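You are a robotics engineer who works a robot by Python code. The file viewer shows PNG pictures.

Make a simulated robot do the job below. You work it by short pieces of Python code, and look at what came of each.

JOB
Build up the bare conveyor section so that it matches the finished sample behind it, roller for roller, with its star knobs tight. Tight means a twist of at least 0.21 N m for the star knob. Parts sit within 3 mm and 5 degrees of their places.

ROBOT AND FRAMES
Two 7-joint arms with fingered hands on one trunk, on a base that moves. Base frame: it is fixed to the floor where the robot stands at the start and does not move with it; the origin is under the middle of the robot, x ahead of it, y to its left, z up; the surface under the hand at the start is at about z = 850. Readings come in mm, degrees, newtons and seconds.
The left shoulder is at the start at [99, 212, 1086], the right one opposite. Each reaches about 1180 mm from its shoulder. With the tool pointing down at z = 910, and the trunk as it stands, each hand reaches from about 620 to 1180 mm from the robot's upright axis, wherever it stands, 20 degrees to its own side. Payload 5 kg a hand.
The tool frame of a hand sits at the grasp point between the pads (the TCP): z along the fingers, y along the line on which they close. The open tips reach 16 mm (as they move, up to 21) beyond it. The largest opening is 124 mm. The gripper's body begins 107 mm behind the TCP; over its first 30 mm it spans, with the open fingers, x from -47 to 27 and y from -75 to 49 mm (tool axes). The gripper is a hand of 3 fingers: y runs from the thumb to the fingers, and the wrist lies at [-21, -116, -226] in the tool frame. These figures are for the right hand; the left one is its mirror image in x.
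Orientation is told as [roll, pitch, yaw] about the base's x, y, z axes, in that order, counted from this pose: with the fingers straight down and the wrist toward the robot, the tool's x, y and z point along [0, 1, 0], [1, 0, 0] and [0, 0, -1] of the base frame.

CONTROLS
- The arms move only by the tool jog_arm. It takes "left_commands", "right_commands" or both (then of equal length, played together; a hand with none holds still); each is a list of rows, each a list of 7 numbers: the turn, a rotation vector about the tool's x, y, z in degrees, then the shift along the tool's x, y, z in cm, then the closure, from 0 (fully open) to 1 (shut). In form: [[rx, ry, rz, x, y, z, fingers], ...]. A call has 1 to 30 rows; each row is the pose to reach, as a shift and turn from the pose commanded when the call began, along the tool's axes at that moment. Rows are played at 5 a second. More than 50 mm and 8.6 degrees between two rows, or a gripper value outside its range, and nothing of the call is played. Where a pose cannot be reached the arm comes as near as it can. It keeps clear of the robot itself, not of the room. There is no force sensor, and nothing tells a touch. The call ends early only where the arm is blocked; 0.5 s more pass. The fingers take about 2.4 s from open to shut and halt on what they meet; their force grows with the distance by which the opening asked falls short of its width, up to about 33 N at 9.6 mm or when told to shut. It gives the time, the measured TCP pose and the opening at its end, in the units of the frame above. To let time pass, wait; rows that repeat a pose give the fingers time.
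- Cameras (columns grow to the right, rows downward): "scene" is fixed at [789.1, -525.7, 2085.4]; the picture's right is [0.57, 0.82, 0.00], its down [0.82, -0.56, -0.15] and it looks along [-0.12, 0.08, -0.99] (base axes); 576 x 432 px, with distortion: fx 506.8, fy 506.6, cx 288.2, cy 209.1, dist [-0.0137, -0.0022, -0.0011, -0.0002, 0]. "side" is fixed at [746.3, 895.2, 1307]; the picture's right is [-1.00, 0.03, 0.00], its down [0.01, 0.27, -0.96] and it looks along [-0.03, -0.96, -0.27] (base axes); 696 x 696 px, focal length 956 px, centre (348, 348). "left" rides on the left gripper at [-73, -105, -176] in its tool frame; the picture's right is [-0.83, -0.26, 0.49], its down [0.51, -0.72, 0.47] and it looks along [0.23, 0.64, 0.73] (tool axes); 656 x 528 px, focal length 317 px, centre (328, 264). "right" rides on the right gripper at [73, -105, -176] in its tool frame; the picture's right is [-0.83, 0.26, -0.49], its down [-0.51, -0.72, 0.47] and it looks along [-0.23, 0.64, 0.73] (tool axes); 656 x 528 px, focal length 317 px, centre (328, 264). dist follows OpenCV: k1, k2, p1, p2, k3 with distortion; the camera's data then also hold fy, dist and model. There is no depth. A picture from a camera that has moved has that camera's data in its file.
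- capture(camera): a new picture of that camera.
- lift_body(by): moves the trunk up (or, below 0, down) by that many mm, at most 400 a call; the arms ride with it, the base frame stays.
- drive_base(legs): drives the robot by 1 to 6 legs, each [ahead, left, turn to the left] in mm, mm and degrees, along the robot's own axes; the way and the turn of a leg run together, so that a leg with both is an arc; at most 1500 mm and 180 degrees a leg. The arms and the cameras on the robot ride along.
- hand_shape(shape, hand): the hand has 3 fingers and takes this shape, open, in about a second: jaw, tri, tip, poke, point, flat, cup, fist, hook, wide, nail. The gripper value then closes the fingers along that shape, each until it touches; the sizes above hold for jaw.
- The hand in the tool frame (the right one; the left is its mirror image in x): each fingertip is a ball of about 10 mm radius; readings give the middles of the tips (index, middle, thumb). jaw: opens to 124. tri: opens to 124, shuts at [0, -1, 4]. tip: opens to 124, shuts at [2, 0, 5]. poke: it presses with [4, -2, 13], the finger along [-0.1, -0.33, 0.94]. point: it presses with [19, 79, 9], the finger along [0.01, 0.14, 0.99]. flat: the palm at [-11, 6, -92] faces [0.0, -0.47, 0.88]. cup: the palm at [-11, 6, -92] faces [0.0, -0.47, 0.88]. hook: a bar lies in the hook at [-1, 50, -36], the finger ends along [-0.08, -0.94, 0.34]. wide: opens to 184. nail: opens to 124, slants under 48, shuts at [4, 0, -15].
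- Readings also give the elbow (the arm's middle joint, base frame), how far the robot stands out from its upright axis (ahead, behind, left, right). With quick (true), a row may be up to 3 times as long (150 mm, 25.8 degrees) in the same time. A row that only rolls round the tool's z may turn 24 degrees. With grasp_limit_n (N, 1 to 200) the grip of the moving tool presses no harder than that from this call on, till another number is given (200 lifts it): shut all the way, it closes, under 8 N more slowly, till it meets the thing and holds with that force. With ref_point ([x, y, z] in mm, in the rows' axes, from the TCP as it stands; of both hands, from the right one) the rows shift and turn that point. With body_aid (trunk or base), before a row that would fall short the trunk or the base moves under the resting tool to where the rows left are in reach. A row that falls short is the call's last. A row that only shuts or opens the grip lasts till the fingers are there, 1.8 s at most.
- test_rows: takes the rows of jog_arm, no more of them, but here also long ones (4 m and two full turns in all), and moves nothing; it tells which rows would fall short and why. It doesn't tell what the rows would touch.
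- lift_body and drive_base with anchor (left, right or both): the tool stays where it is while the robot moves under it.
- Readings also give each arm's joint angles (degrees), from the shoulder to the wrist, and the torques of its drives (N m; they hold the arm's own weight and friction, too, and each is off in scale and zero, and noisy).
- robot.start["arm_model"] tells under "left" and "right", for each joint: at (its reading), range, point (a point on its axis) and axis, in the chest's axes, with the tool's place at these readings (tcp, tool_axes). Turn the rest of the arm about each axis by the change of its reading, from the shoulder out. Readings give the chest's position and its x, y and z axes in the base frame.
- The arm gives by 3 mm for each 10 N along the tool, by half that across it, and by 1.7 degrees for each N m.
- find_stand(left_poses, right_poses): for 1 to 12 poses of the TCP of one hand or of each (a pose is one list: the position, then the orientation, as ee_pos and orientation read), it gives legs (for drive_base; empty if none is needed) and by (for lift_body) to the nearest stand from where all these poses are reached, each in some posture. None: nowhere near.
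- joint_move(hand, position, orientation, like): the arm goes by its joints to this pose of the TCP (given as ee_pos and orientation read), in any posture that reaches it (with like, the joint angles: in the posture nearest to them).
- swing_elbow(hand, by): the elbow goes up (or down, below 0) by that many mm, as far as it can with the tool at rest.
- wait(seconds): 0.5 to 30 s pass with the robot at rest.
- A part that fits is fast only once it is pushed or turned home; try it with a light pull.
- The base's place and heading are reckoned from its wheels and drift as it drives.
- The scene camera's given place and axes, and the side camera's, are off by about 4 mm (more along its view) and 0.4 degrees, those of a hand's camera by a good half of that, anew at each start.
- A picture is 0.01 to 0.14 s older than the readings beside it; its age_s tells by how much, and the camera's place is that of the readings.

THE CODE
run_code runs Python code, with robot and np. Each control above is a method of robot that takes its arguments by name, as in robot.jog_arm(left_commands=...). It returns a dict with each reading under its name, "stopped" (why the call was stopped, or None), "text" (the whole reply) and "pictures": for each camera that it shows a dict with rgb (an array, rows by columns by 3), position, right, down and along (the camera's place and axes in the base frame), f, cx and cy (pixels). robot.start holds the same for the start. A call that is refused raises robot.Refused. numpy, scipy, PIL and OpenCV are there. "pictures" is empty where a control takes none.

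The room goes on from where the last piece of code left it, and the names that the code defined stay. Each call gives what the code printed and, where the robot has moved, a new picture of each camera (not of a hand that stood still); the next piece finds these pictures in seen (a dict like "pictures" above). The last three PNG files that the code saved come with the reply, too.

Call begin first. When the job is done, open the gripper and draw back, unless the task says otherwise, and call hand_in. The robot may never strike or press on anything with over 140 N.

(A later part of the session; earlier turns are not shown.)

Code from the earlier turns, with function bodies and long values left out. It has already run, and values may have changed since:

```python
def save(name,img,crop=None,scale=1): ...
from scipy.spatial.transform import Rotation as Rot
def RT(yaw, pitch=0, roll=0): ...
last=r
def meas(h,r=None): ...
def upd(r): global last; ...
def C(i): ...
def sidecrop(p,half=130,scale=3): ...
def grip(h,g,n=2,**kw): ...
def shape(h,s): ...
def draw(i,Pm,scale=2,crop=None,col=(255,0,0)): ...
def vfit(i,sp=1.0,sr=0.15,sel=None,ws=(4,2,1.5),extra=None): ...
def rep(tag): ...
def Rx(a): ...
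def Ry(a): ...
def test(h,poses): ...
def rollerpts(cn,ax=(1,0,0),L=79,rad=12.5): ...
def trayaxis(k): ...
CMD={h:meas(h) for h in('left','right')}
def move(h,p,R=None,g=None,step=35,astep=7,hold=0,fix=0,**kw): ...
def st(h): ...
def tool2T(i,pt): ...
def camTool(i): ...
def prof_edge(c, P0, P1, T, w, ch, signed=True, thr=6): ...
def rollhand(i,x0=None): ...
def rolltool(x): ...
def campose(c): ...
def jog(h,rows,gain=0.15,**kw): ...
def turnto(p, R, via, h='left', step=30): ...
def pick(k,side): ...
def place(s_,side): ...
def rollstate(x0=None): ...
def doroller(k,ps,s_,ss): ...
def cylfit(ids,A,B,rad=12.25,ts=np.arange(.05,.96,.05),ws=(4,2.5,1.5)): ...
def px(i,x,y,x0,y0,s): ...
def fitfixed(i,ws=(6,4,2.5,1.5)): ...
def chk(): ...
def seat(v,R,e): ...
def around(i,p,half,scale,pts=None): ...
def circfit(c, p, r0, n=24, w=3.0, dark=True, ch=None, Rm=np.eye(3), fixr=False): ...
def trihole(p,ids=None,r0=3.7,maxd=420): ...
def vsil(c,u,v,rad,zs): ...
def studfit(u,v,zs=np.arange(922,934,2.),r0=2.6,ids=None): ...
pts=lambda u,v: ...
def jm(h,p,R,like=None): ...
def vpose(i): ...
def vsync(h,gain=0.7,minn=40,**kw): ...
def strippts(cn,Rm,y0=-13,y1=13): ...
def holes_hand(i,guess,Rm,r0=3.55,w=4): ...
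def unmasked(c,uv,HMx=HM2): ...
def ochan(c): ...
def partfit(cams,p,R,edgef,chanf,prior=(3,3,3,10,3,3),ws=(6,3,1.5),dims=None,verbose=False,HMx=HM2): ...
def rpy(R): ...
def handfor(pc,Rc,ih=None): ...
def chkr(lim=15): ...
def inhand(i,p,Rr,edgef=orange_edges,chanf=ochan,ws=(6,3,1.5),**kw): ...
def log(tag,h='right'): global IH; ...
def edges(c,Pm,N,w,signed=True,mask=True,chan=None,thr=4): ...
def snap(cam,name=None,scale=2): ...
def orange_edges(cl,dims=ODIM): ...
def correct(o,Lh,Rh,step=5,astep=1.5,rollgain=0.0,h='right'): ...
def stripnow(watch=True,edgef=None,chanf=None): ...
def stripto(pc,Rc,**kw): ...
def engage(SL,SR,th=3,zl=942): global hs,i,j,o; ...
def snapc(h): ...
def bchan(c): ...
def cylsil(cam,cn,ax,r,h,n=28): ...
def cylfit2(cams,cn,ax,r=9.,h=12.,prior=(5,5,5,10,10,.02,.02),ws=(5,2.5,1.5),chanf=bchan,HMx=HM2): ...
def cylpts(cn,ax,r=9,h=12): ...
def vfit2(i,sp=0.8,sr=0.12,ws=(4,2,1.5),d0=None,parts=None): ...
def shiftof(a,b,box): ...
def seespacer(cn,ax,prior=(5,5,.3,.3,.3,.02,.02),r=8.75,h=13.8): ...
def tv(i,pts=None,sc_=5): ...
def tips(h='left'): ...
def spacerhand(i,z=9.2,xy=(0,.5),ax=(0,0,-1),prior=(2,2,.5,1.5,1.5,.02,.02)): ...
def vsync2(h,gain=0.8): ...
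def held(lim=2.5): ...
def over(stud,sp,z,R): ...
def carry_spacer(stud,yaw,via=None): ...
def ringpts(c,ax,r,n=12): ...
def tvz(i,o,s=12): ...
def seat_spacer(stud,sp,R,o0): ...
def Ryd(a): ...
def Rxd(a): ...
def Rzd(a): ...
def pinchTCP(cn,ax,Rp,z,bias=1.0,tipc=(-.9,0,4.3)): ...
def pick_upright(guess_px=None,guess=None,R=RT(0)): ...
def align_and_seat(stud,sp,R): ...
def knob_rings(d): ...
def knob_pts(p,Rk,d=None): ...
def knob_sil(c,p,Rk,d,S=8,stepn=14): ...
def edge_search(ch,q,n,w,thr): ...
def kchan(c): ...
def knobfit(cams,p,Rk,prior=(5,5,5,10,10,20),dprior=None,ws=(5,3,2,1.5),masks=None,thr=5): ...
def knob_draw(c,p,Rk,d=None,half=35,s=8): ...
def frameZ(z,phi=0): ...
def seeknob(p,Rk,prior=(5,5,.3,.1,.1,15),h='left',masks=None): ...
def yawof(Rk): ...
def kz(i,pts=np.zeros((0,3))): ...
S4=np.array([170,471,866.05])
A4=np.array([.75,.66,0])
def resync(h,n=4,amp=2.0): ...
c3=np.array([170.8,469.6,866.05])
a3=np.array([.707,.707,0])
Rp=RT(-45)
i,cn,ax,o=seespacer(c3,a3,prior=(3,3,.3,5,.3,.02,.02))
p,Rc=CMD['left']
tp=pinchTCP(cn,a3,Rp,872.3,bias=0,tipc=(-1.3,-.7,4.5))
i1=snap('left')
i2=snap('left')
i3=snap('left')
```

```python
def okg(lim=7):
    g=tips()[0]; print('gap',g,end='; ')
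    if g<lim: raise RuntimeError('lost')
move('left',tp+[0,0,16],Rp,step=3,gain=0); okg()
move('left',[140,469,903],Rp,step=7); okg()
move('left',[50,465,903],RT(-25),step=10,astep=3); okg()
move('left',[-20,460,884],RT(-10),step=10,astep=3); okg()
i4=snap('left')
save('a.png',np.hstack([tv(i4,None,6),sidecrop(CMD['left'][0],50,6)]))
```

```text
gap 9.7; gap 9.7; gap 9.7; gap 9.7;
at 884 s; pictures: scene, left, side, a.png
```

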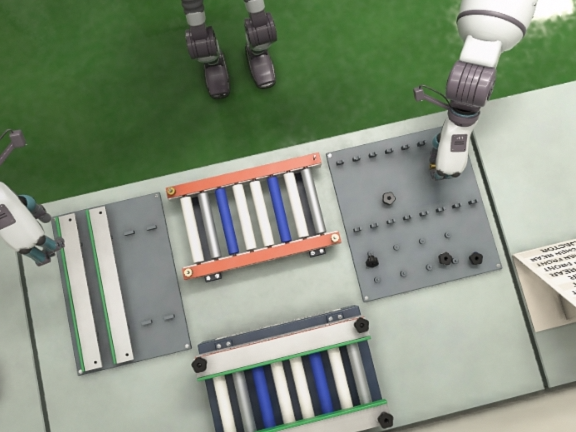

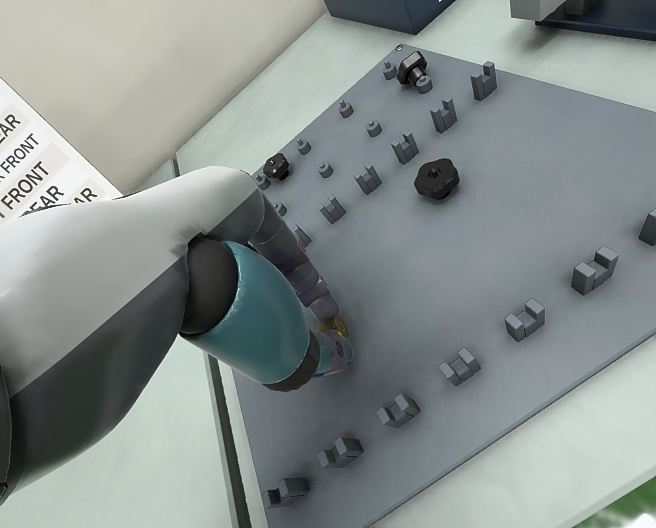

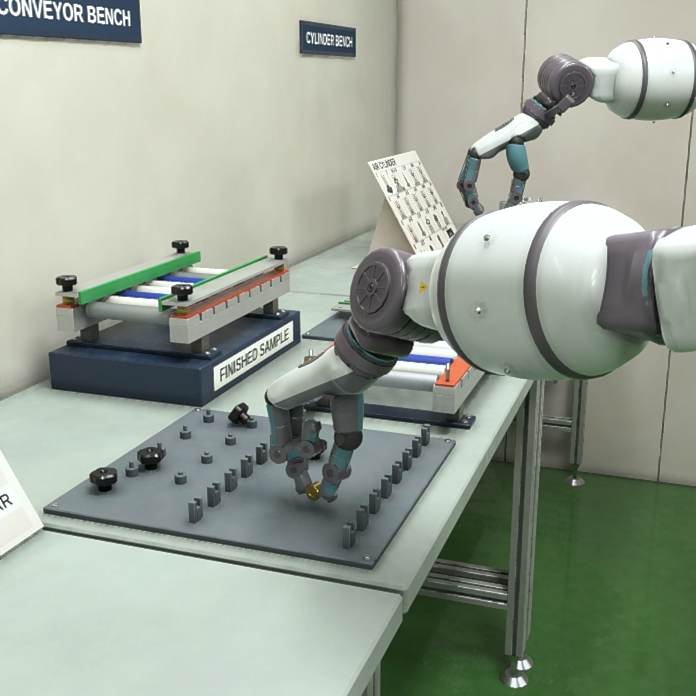

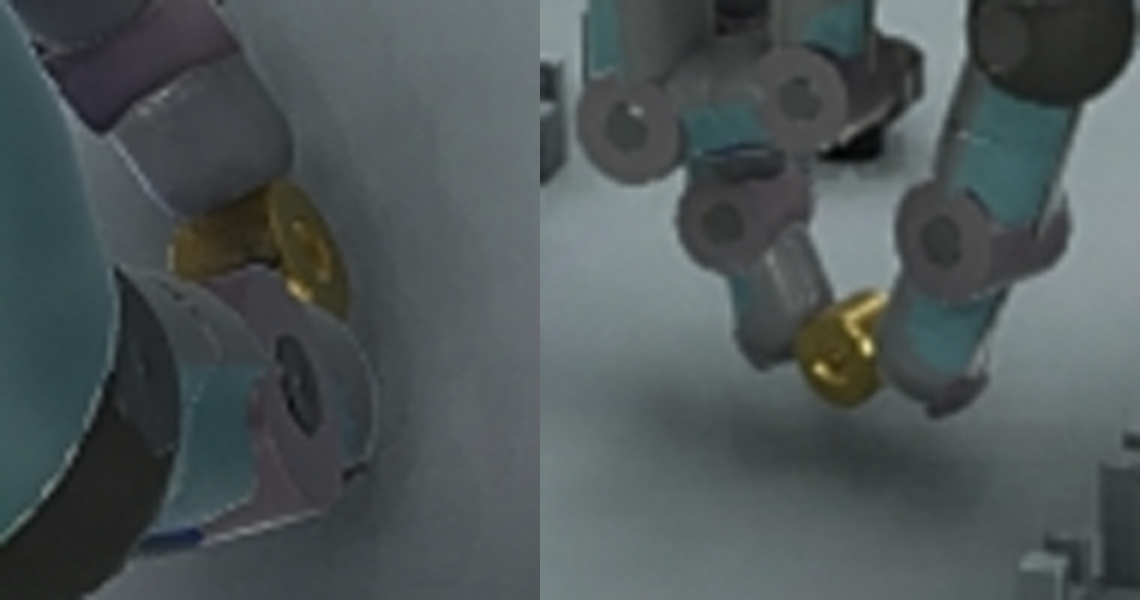

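```python
move('left',[0,465,882],RT(-10)@Ry(25),astep=4); okg()
Rq=RT(-10)@Ry(58)
move('left',[0,465,882],Rq,astep=4); okg(); st('left')
i4=snap('left')
save('a.png',np.hstack([tv(i4,None,6),sidecrop(CMD['left'][0],50,6)]))
```

```text
gap 9.7; gap 9.7; left p [ -0.7 465.1 882.3] err [-0.6  0.1  0.3] rpy [ 57.9   0.2 -10. ] gap 9.7 q [ 109   54 -106  108   13  -86   41]
at 888 s; pictures: scene, left, side, a.png
```

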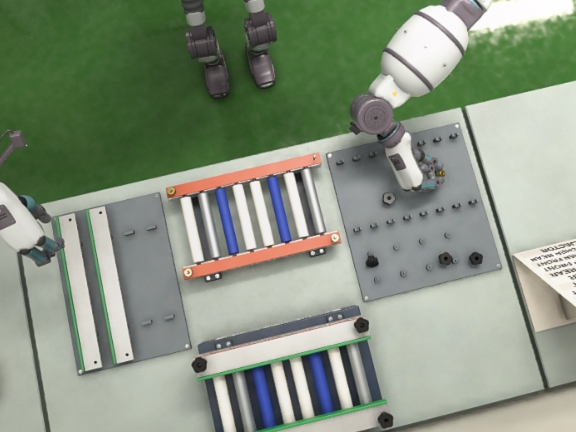

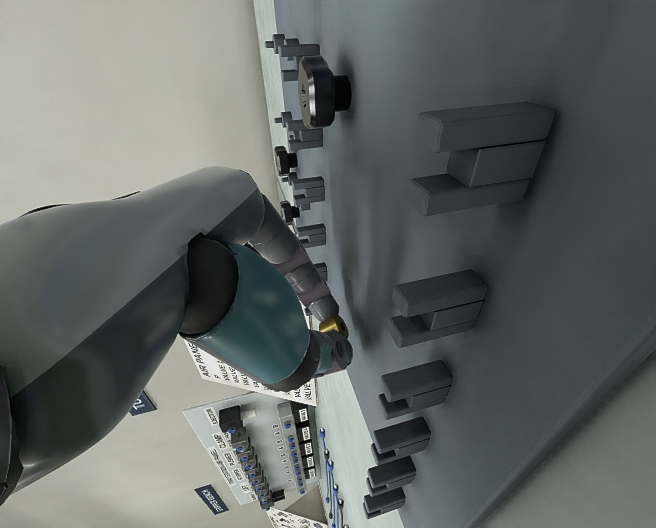

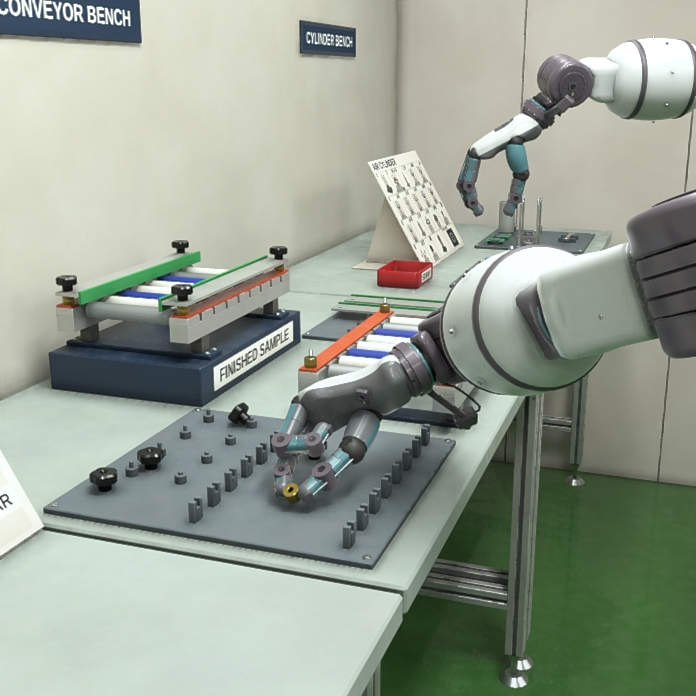

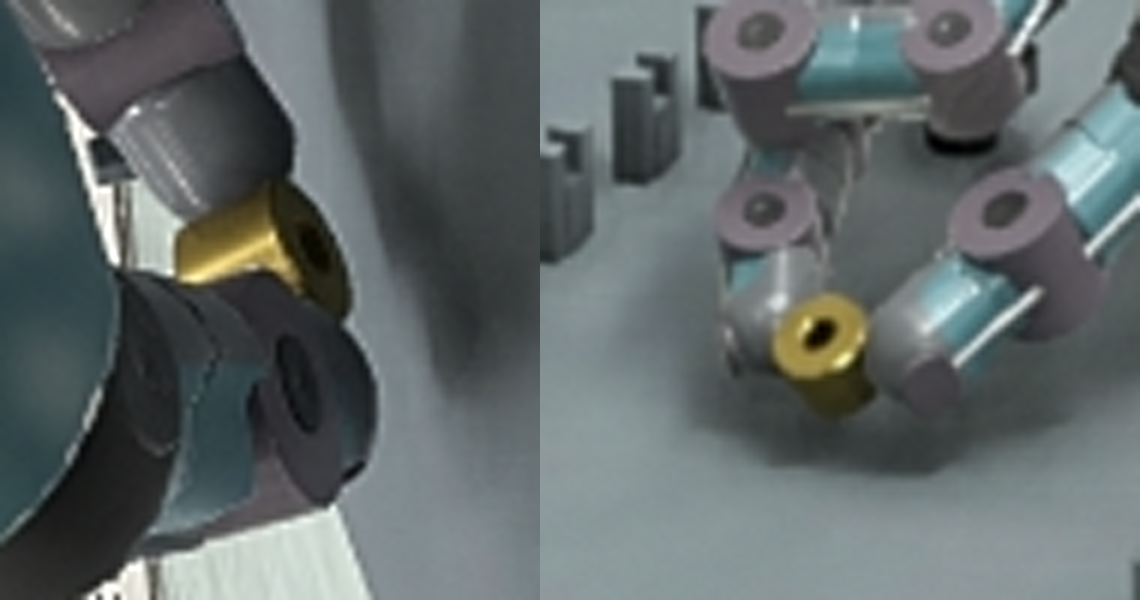

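```python
move('left',[0,465,873.0],Rq,step=3,gain=0); st('left'); print(tips())
a1=sidecrop(CMD['left'][0],50,6)
grip('left',0.76,3); a2=sidecrop(CMD['left'][0],50,6)
move('left',[0,463,908],Rq,step=10)
move('left',[0,490,925],RT(0),step=15)
shape('left','tri'); grip('left',0.72,3); grip('left',0.79,3)
a3_=sidecrop(np.array([0,470,872.]),50,6)
save('a.png',np.hstack([a1,a2,a3_]))
```

```text
left p [ -0.3 465.1 874.1] err [-0.3  0.1  1.1] rpy [57.9  0.3 -9.8] gap 9.8 q [ 109   54 -106  107   13  -85   41]
(9.8, [[-3.4, 16.1, 4.6], [12.7, -3.2, -68.7], [-0.9, -15.6, 3.5]])
at 899 s; pictures: scene, left, side, a.png
```

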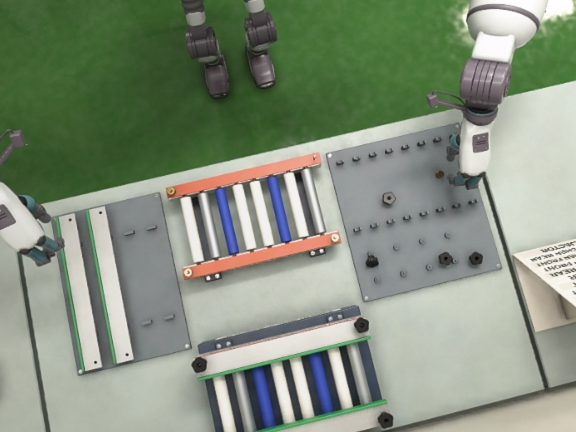

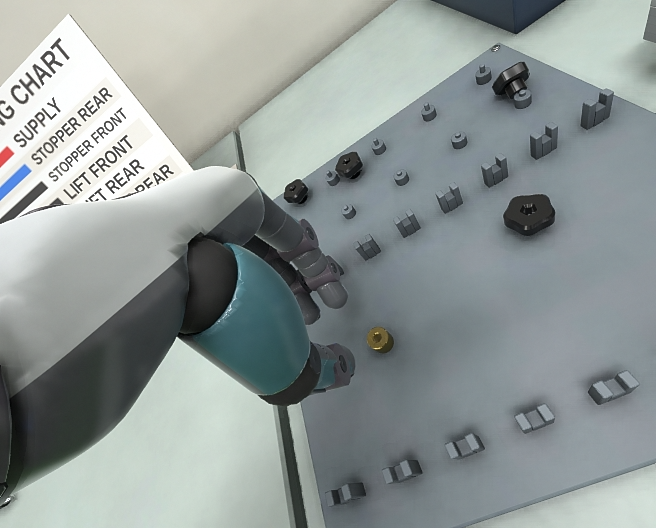

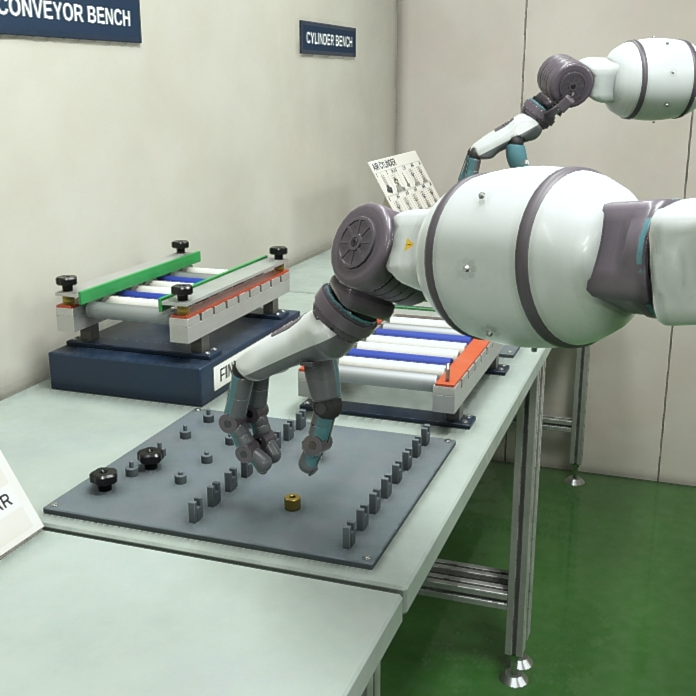

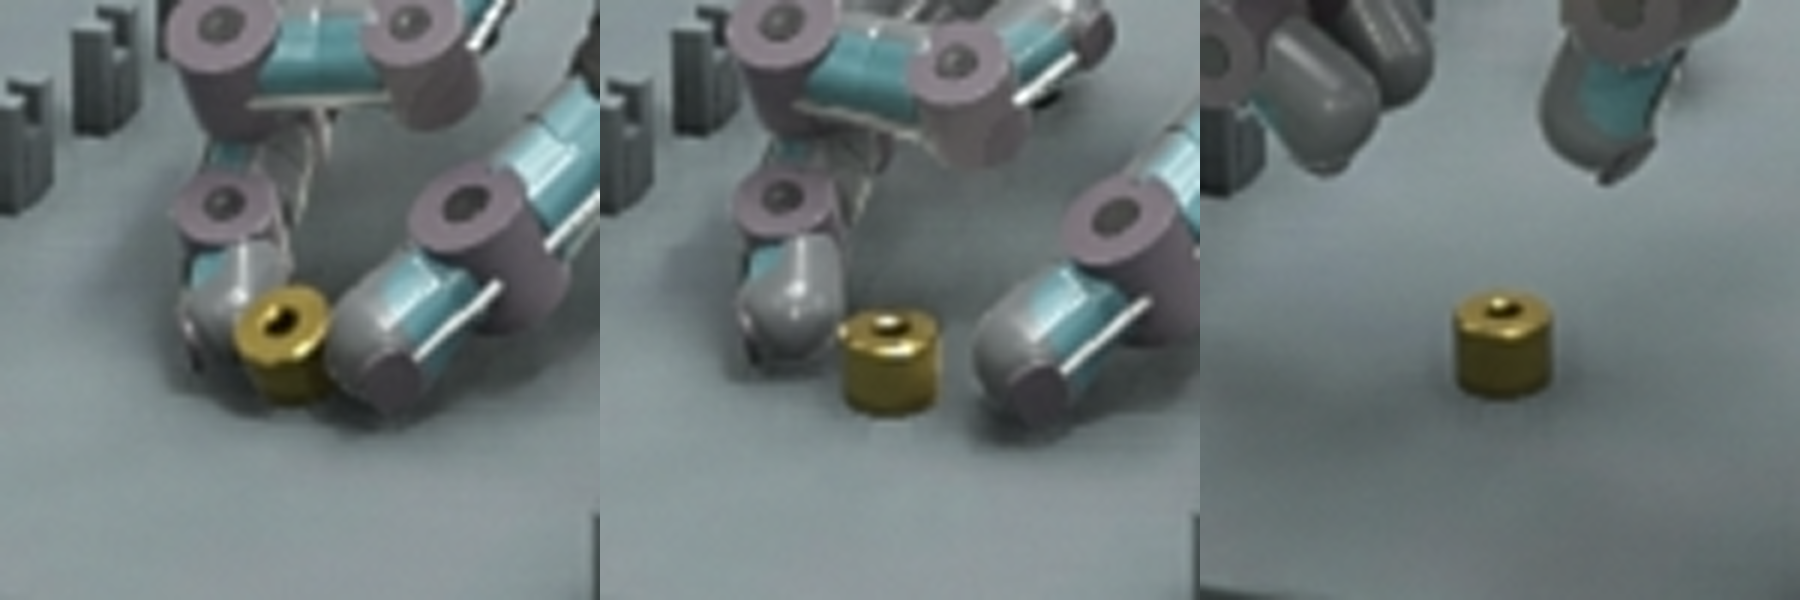

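```python
i,o,a=pick_upright((379,339)); save('a.png',a)
okg(3)
i,o,a=carry_spacer('NL',-15); R=RT(-15); save('b.png',np.hstack([a,tvz(i,o)[:540]])); st('left')
```

```text
[  1.9  472.57 864.14] (array([-21.04,  -1.28,  50.16]), array([-0., -0., -1.]), np.float64(8.75), np.float64(13.8), 35, 0.24)
left p [  2.1 473.1 874.3] err [-0.1  0.9  0.8] rpy [-0.2  0.   0.2] gap 27.4 q [106  68 -91 100  58 -49  44]
(7.5, [[-11.8, 11.0, 4.6], [11.5, 11.5, 5.0], [-0.2, -16.9, 2.9]])
(7.4, [[-11.8, 11.0, 4.6], [11.5, 11.5, 5.0], [-0.2, -16.9, 2.9]])
(array([-0.33,  0.01,  9.24]), array([ 0.,  0., -1.]), np.float64(8.75), np.float64(13.8), 14, 0.16)
gap 7.4; gap 7.4
gap 7.9
gap 6.9
vis-cmd [-1.58 -0.17 -0.51] [ 0.07 -0.04  0.03] 143
(array([0.35, 0.49, 9.22]), array([ 0., -0., -1.]), np.float64(8.75), np.float64(13.8), 17, 0.19)
left p [-97.7 202.6 974.9] err [1.  0.4 0.3] rpy [  0.1   0.1 -14.9] gap 6.9 q [112  57 -89 123  55 -67  58]
at 912 s; pictures: scene, left, side, a.png, b.png
```

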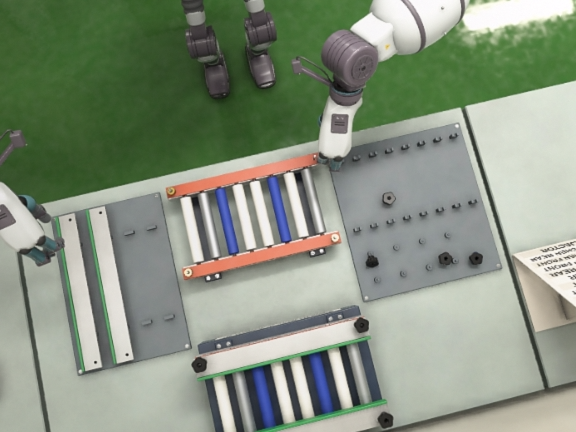

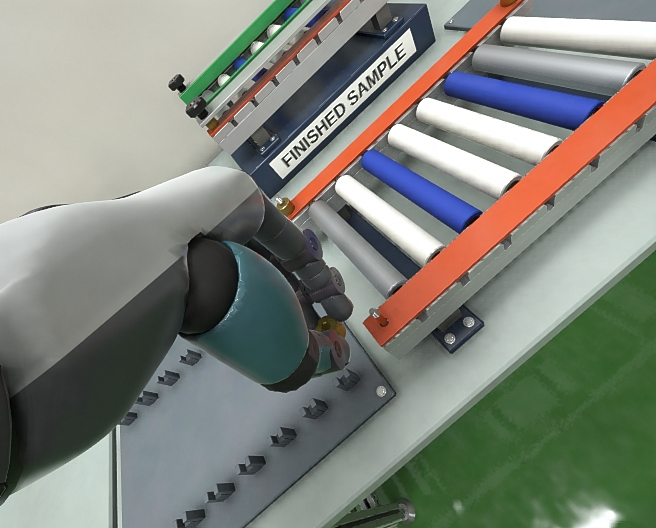

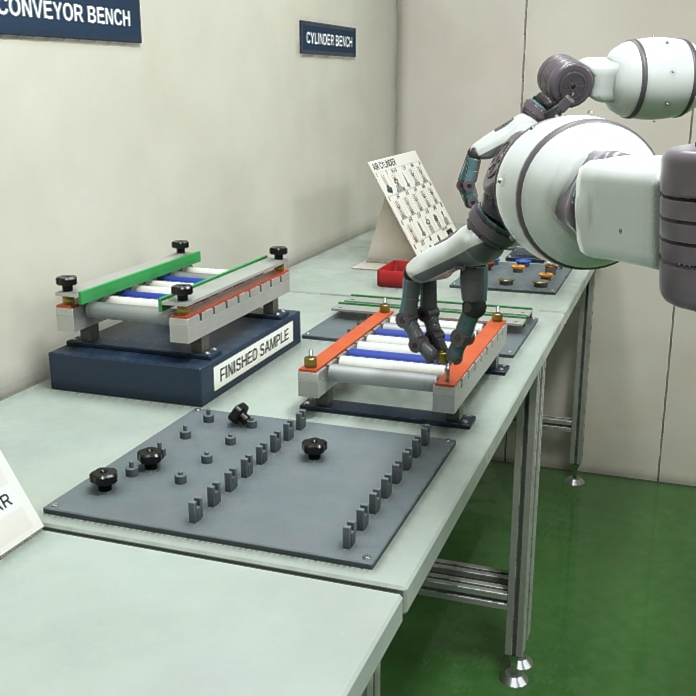

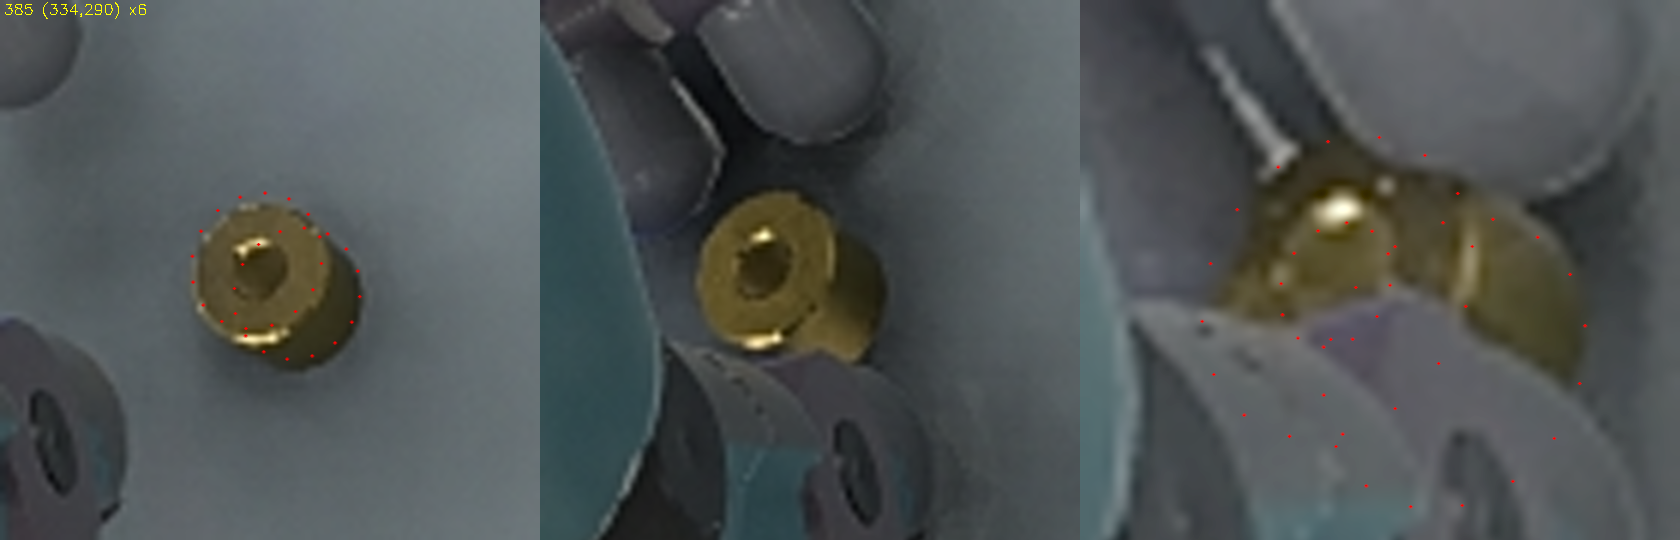

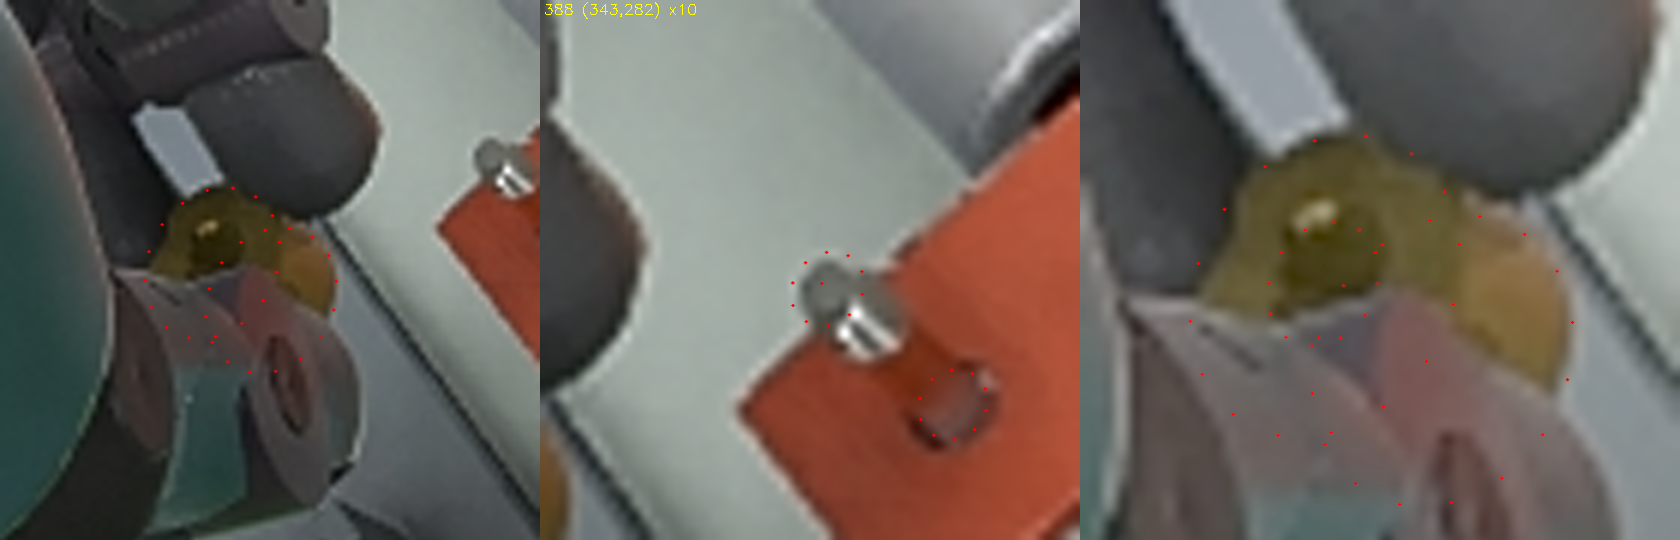

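```python
align_and_seat('NL',np.array([0.1,1.1]),R)
```

```text
vis-cmd [-0.51  0.26 -0.2 ] [ 0.09 -0.05  0.11] 140
(array([0.67, 0.76, 9.21]), array([ 0., -0., -1.]), np.float64(8.75), np.float64(13.8), 16, 0.15)
err [-0.21  0.31]
(array([0.4 , 0.51, 9.65]), array([ 0.02, -0.02, -1.  ]), np.float64(8.75), np.float64(13.8), 15, 0.32)
left p [-96.1 173.1 961.2] err [2.3 0.6 0.2] rpy [  0.1   0.1 -15.4] gap 7.6 q [112  53 -90 122  53 -68  61]
shift px 0.8661179176337771
(array([0.56, 0.15, 9.23]), array([ 0.02, -0.  , -1.  ]), np.float64(8.75), np.float64(13.8), 14, 0.18)
left p [-97.7 172.  940.6] err [ 0.7 -0.5 -0.4] rpy [  0.2   0.1 -15.4] gap 7.6 q [110  53 -90 122  51 -67  62]
True
at 918 s; pictures: scene, left, side, a.png
```

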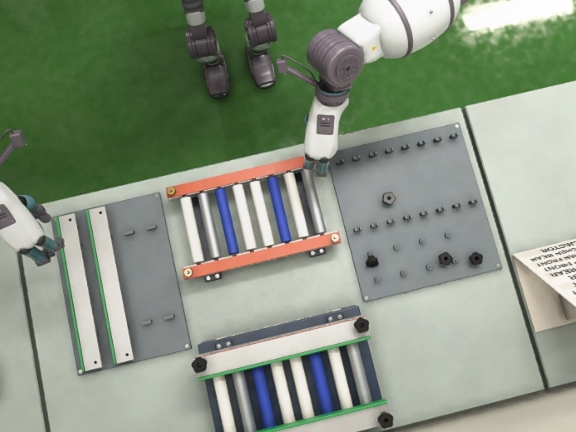

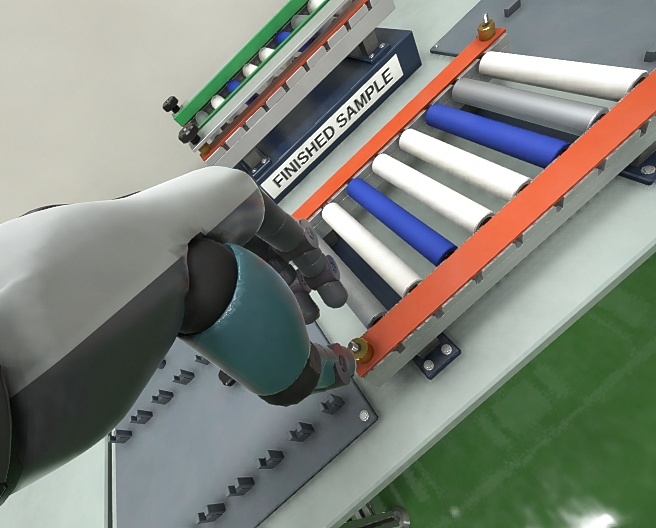

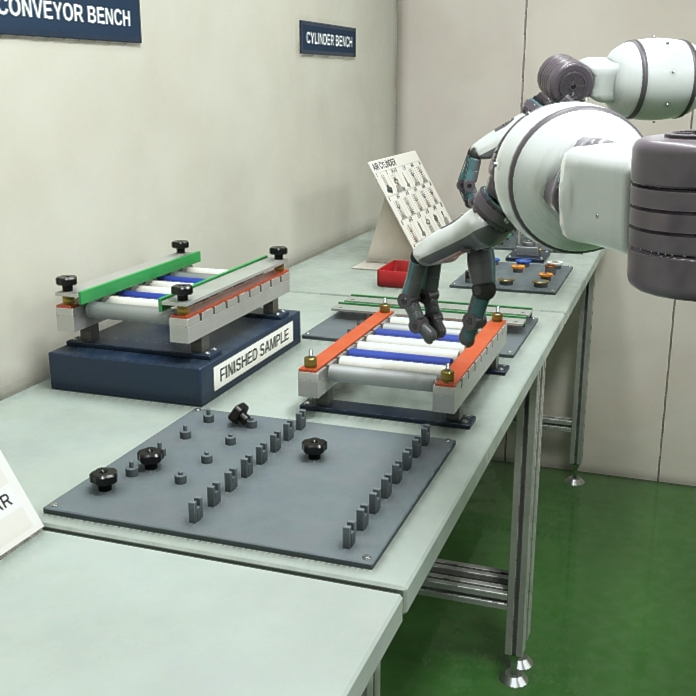

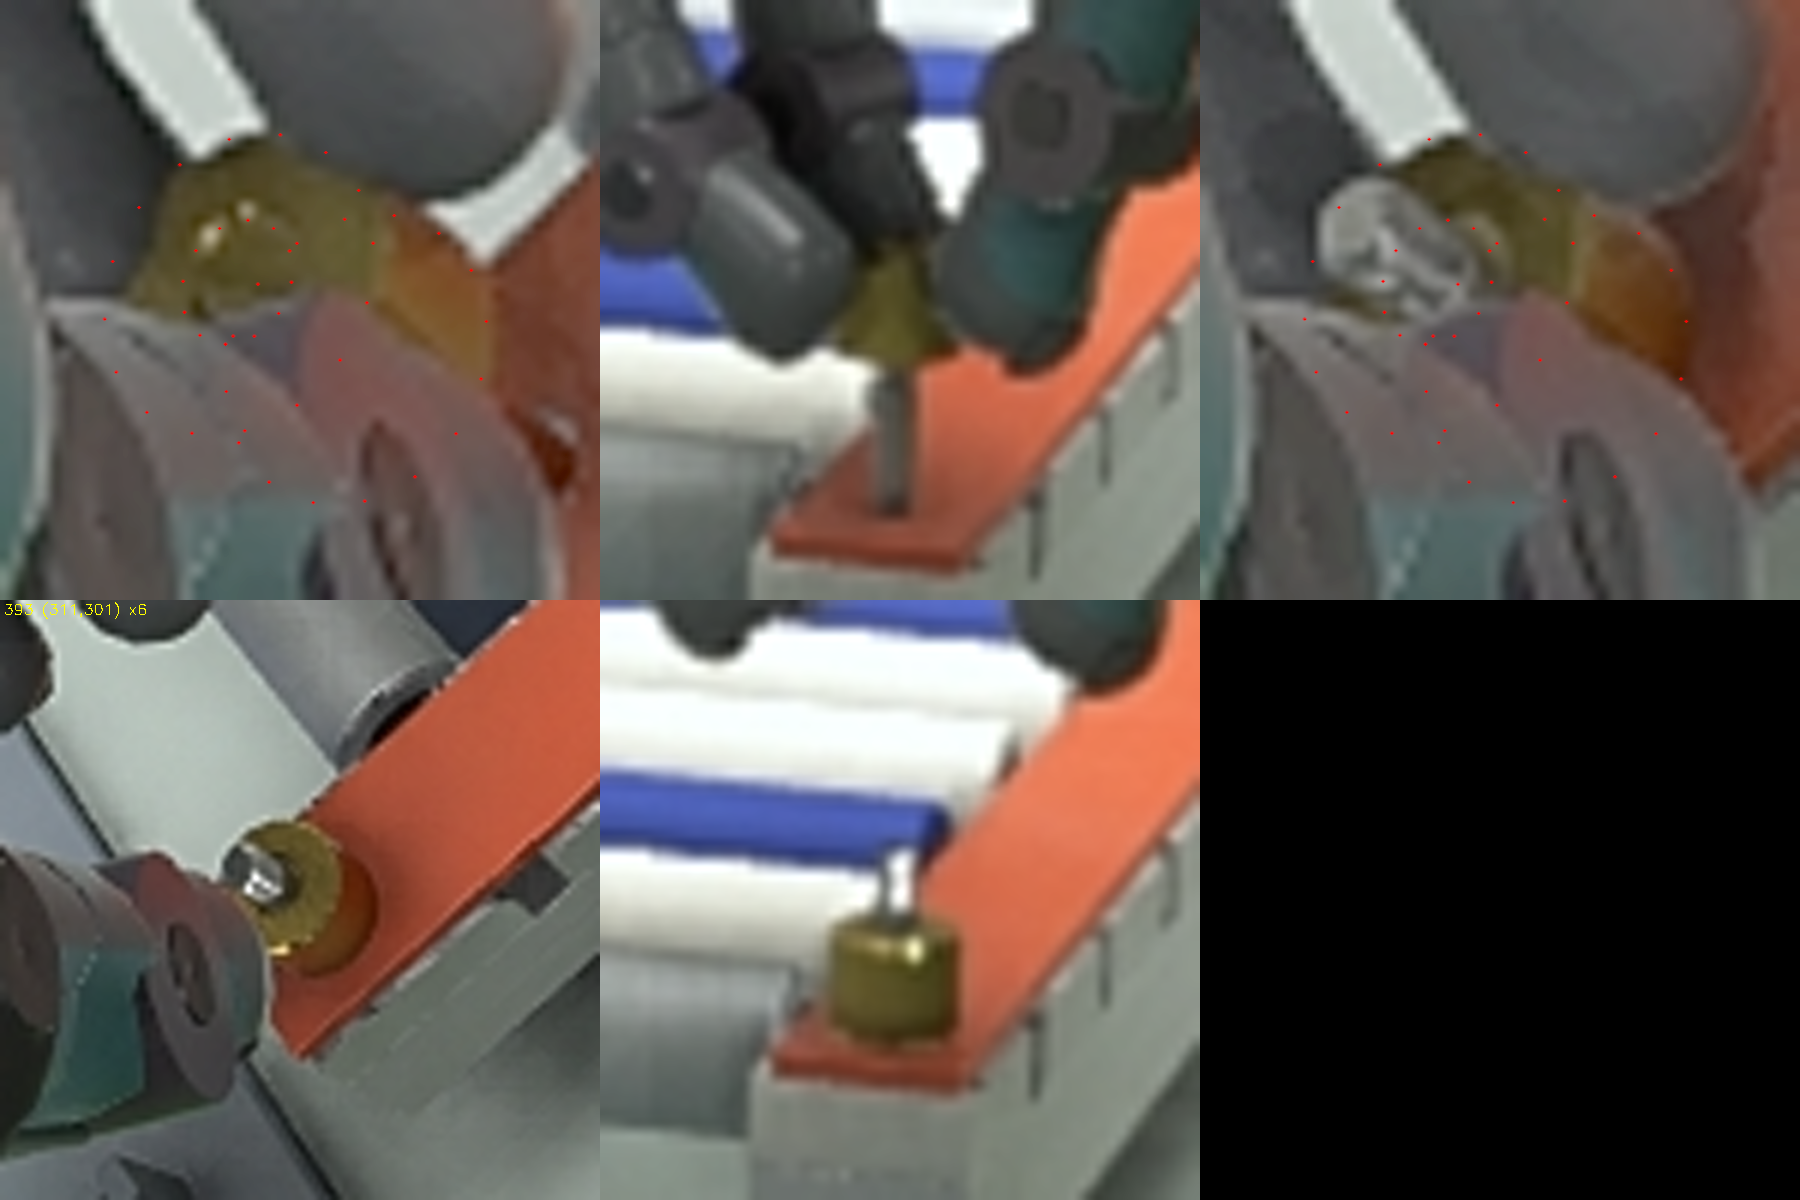

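```python
move('left',[-97,200,1030],RT(0),step=30)
move('left',[60,330,1030],RT(10),step=40)
print(test('right',[(np.array([75,-380,990.]),RT(10)),(np.array([75,-372,960.]),RT(50)),(np.array([75,-372,920.]),RT(90)),(np.array([75,-372,882.]),RT(90))]))
print(test('right',[(np.array([75,-446,990.]),RT(-10)),(np.array([75,-446,960.]),RT(-50)),(np.array([75,-446,920.]),RT(-90)),(np.array([75,-446,882.]),RT(-90))]))
move('right',[20,-330,980],RT(10),step=30); r1=snap('right','a.png',2); st('right')
```

```text
every row is in reach
right fingertips at the last pose, as now bent (base frame): [[551.0, -843.0, 877.0], [573.0, -852.0, 876.0], [540.0, -899.0, 878.0]]
every row is in reach
right fingertips at the last pose, as now bent (base frame): [[523.0, -969.0, 877.0], [500.0, -961.0, 877.0], [534.0, -914.0, 878.0]]
right p [  19.9 -329.9  978.7] err [-0.1  0.1 -1.1] rpy [ 0.1  0.3 10. ] gap 33.1 q [ 139   63 -122   99   78  -44   33]
at 922 s; pictures: scene, right, left, side, a.png
```

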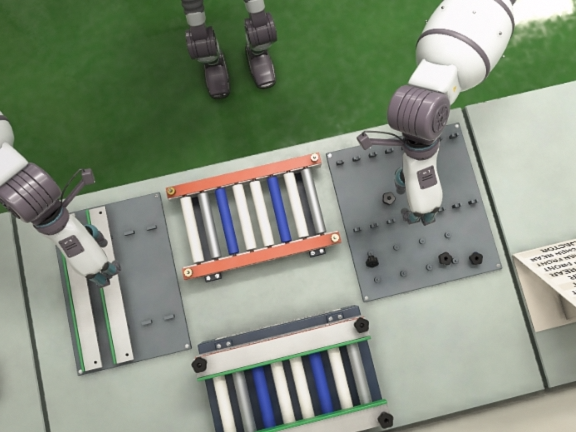

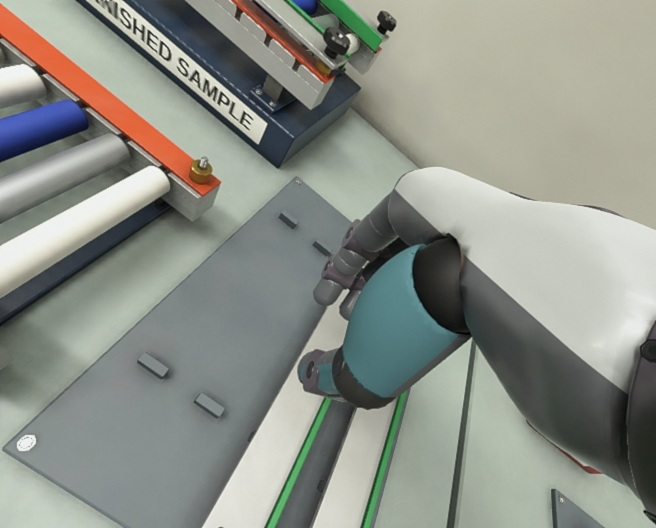

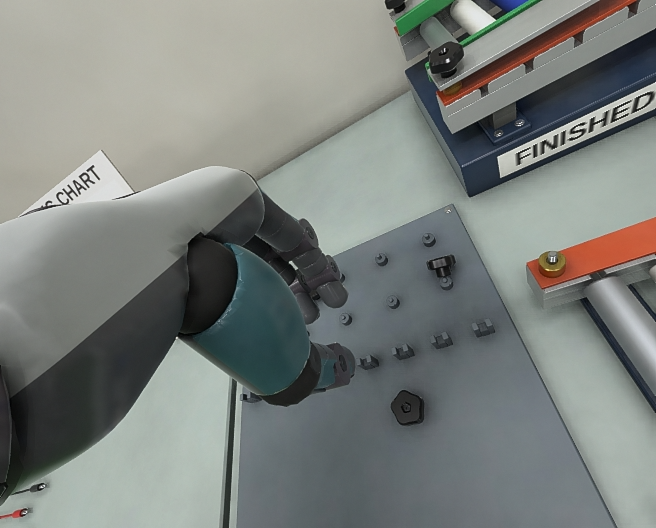

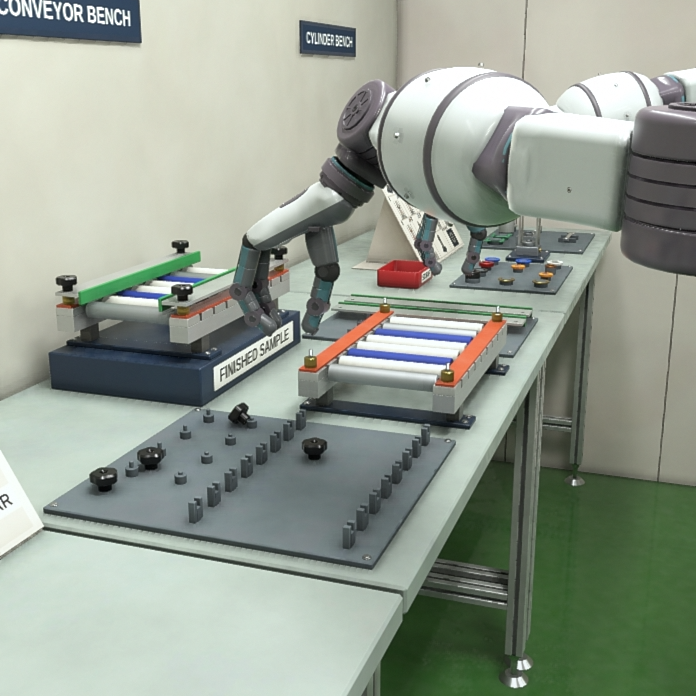

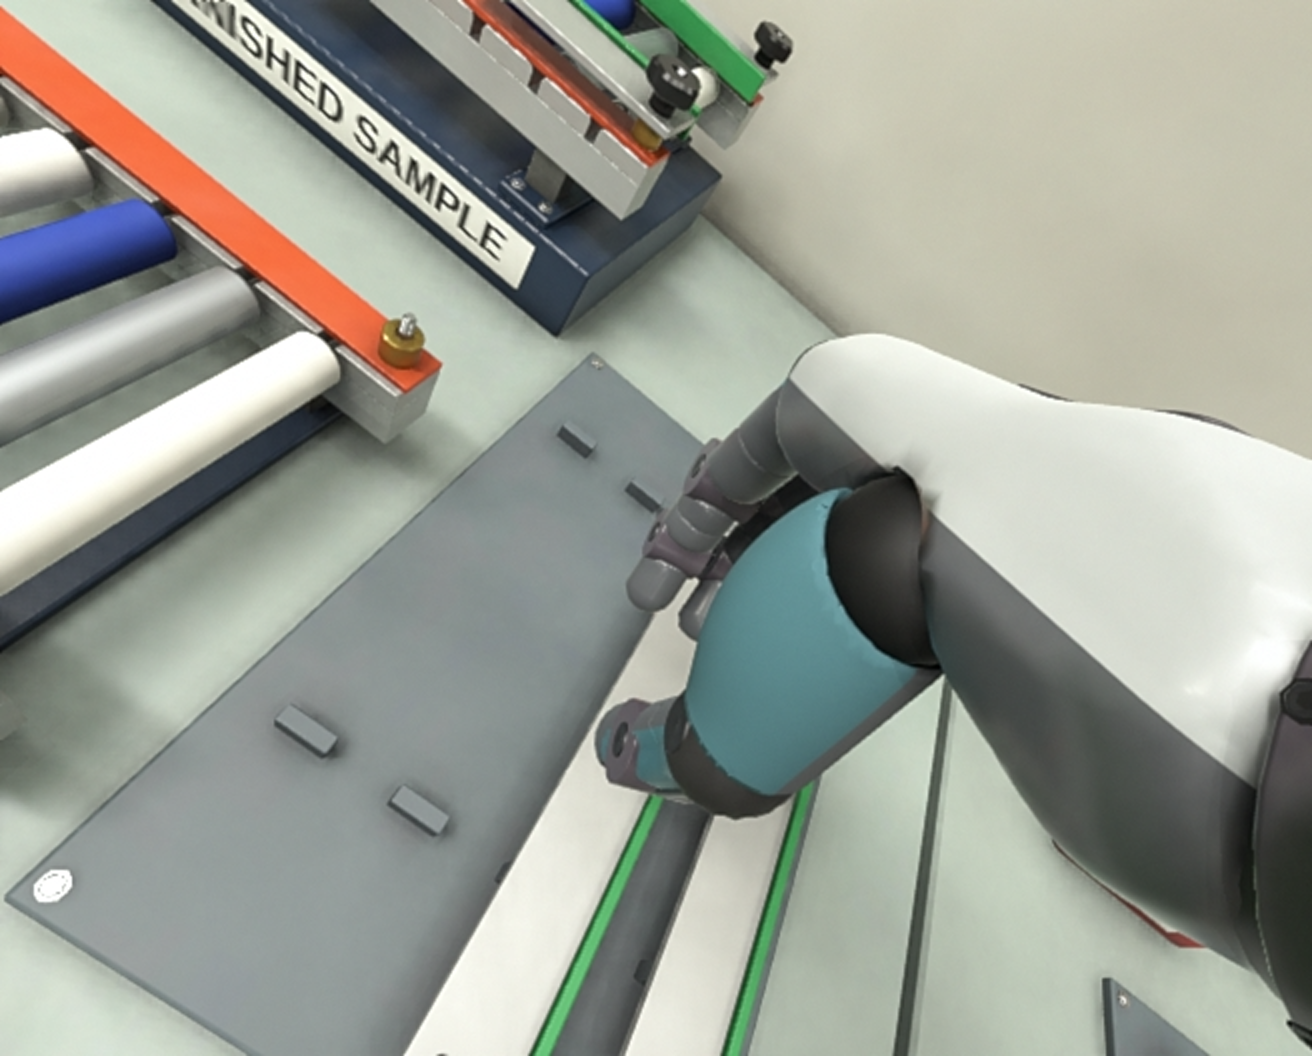

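```python
move('right',[75,-372,980],RT(50),step=30); r2=snap('right')
move('right',[75,-372,935],RT(88),step=30); r3=snap('right','a.png',2); st('right')
GD=np.array([13.5,33.,37.,3.,14.,186.,3.6,172.])  # W1,W2,W3,zt,zb,L,rh,hole x
def guide_edges(cl,dims=None):
    W1,W2,W3,zt,zb,L,rh,hx=GD if dims is None else dims; E=[]
    for x in np.arange(-178,179,8.9):
        E.append([x,W2,0 if cl[1]<33 else zt,0,-1,0,1,0,0,0,0])
        E.append([x,W3,-zb if cl[1]>37 else zt,0,1,0,1,0,0,0,1])
        E.append([x,-W1,0,0,-1,0,1,0,0,2,2])
    for s_ in(1,-1):
        for y in np.arange(-9,30,4.): E.append([s_*L,y,0,s_,0,0,0,1,0,2,3])
        if s_*cl[0]<186 and cl[1]>60:
            for z in(0,-3,-6,-9): E.append([s_*L,W3,z,s_,0,0,0,0,1,0,4])
        for a in np.linspace(0,2*np.pi,12,endpoint=False):
            n=np.array([np.cos(a),np.sin(a),0]); p=np.array([s_*hx,0,0])+rh*n
            E.append([*p,*(-n),-n[1],n[0],0,1,5])
    return np.array(E)
def gchan(c):
    im=c['rgb'].astype(float); g=(im[...,1]-(im[...,0]+im[...,2])/2)/(im.sum(2)/3+25)*150
    return [g,im[...,2],im[...,2]]
def gpts(cam,p,Rr):
    E=guide_edges(Rr.T@(cam['position']-p)); return p+E[:,:3]@Rr.T
RG=np.array([[-1,0,0],[0,-1,0],[0,0,1.]])
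g3=np.array([75.5,-360,879.]); g4=np.array([75.5,-434.5,879.])
for ii in (339,344,r2,r3):
    for g in (g3,g4):
        o=partfit([C(ii)],g,RG,guide_edges,gchan,prior=(3,3,.5,.3,.3,2)); print(ii,o[0],rpy(o[1]),o[2:])
o=partfit([C(344)],g3,RG,guide_edges,gchan,prior=(3,3,.5,.3,.3,2))
save('b.png',draw(344,gpts(C(344),o[0],o[1]),5,(330,60,656,270)))
o=partfit([C(r3)],g3,RG,guide_edges,gchan,prior=(3,3,.5,.3,.3,2))
save('a.png',draw(r3,gpts(C(r3),o[0],o[1]),2))
```

```text
right p [  75.  -370.2  934.8] err [ 0.   1.5 -0.2] rpy [-0.2  0.  88. ] gap 33.1 q [116  46 -99  50 133 -80 -90]
339 [  74.43 -360.11  878.82] [  -0.07   -0.07 -179.99] (74, 0.1)
339 [  73.18 -430.89  878.65] [  -0.7     0.22 -179.7 ] (121, 0.12)
344 [  74.74 -360.47  878.85] [  -0.06   -0.09 -179.98] (75, 0.11)
344 [  75.46 -432.18  878.26] [  -1.07    0.22 -179.66] (127, 0.25)
396 [  74.59 -360.83  878.92] [  0.03   0.08 179.84] (35, 0.09)
396 [  75.47 -432.98  878.95] [  -0.02    0.01 -178.86] (28, 0.52)
397 [  76.15 -358.11  878.77] [   0.25    0.21 -179.21] (64, 0.33)
397 [  76.11 -435.19  878.71] [  0.07  -0.04 179.52] (41, 0.47)
at 926 s; pictures: scene, right, side, b.png, a.png
```

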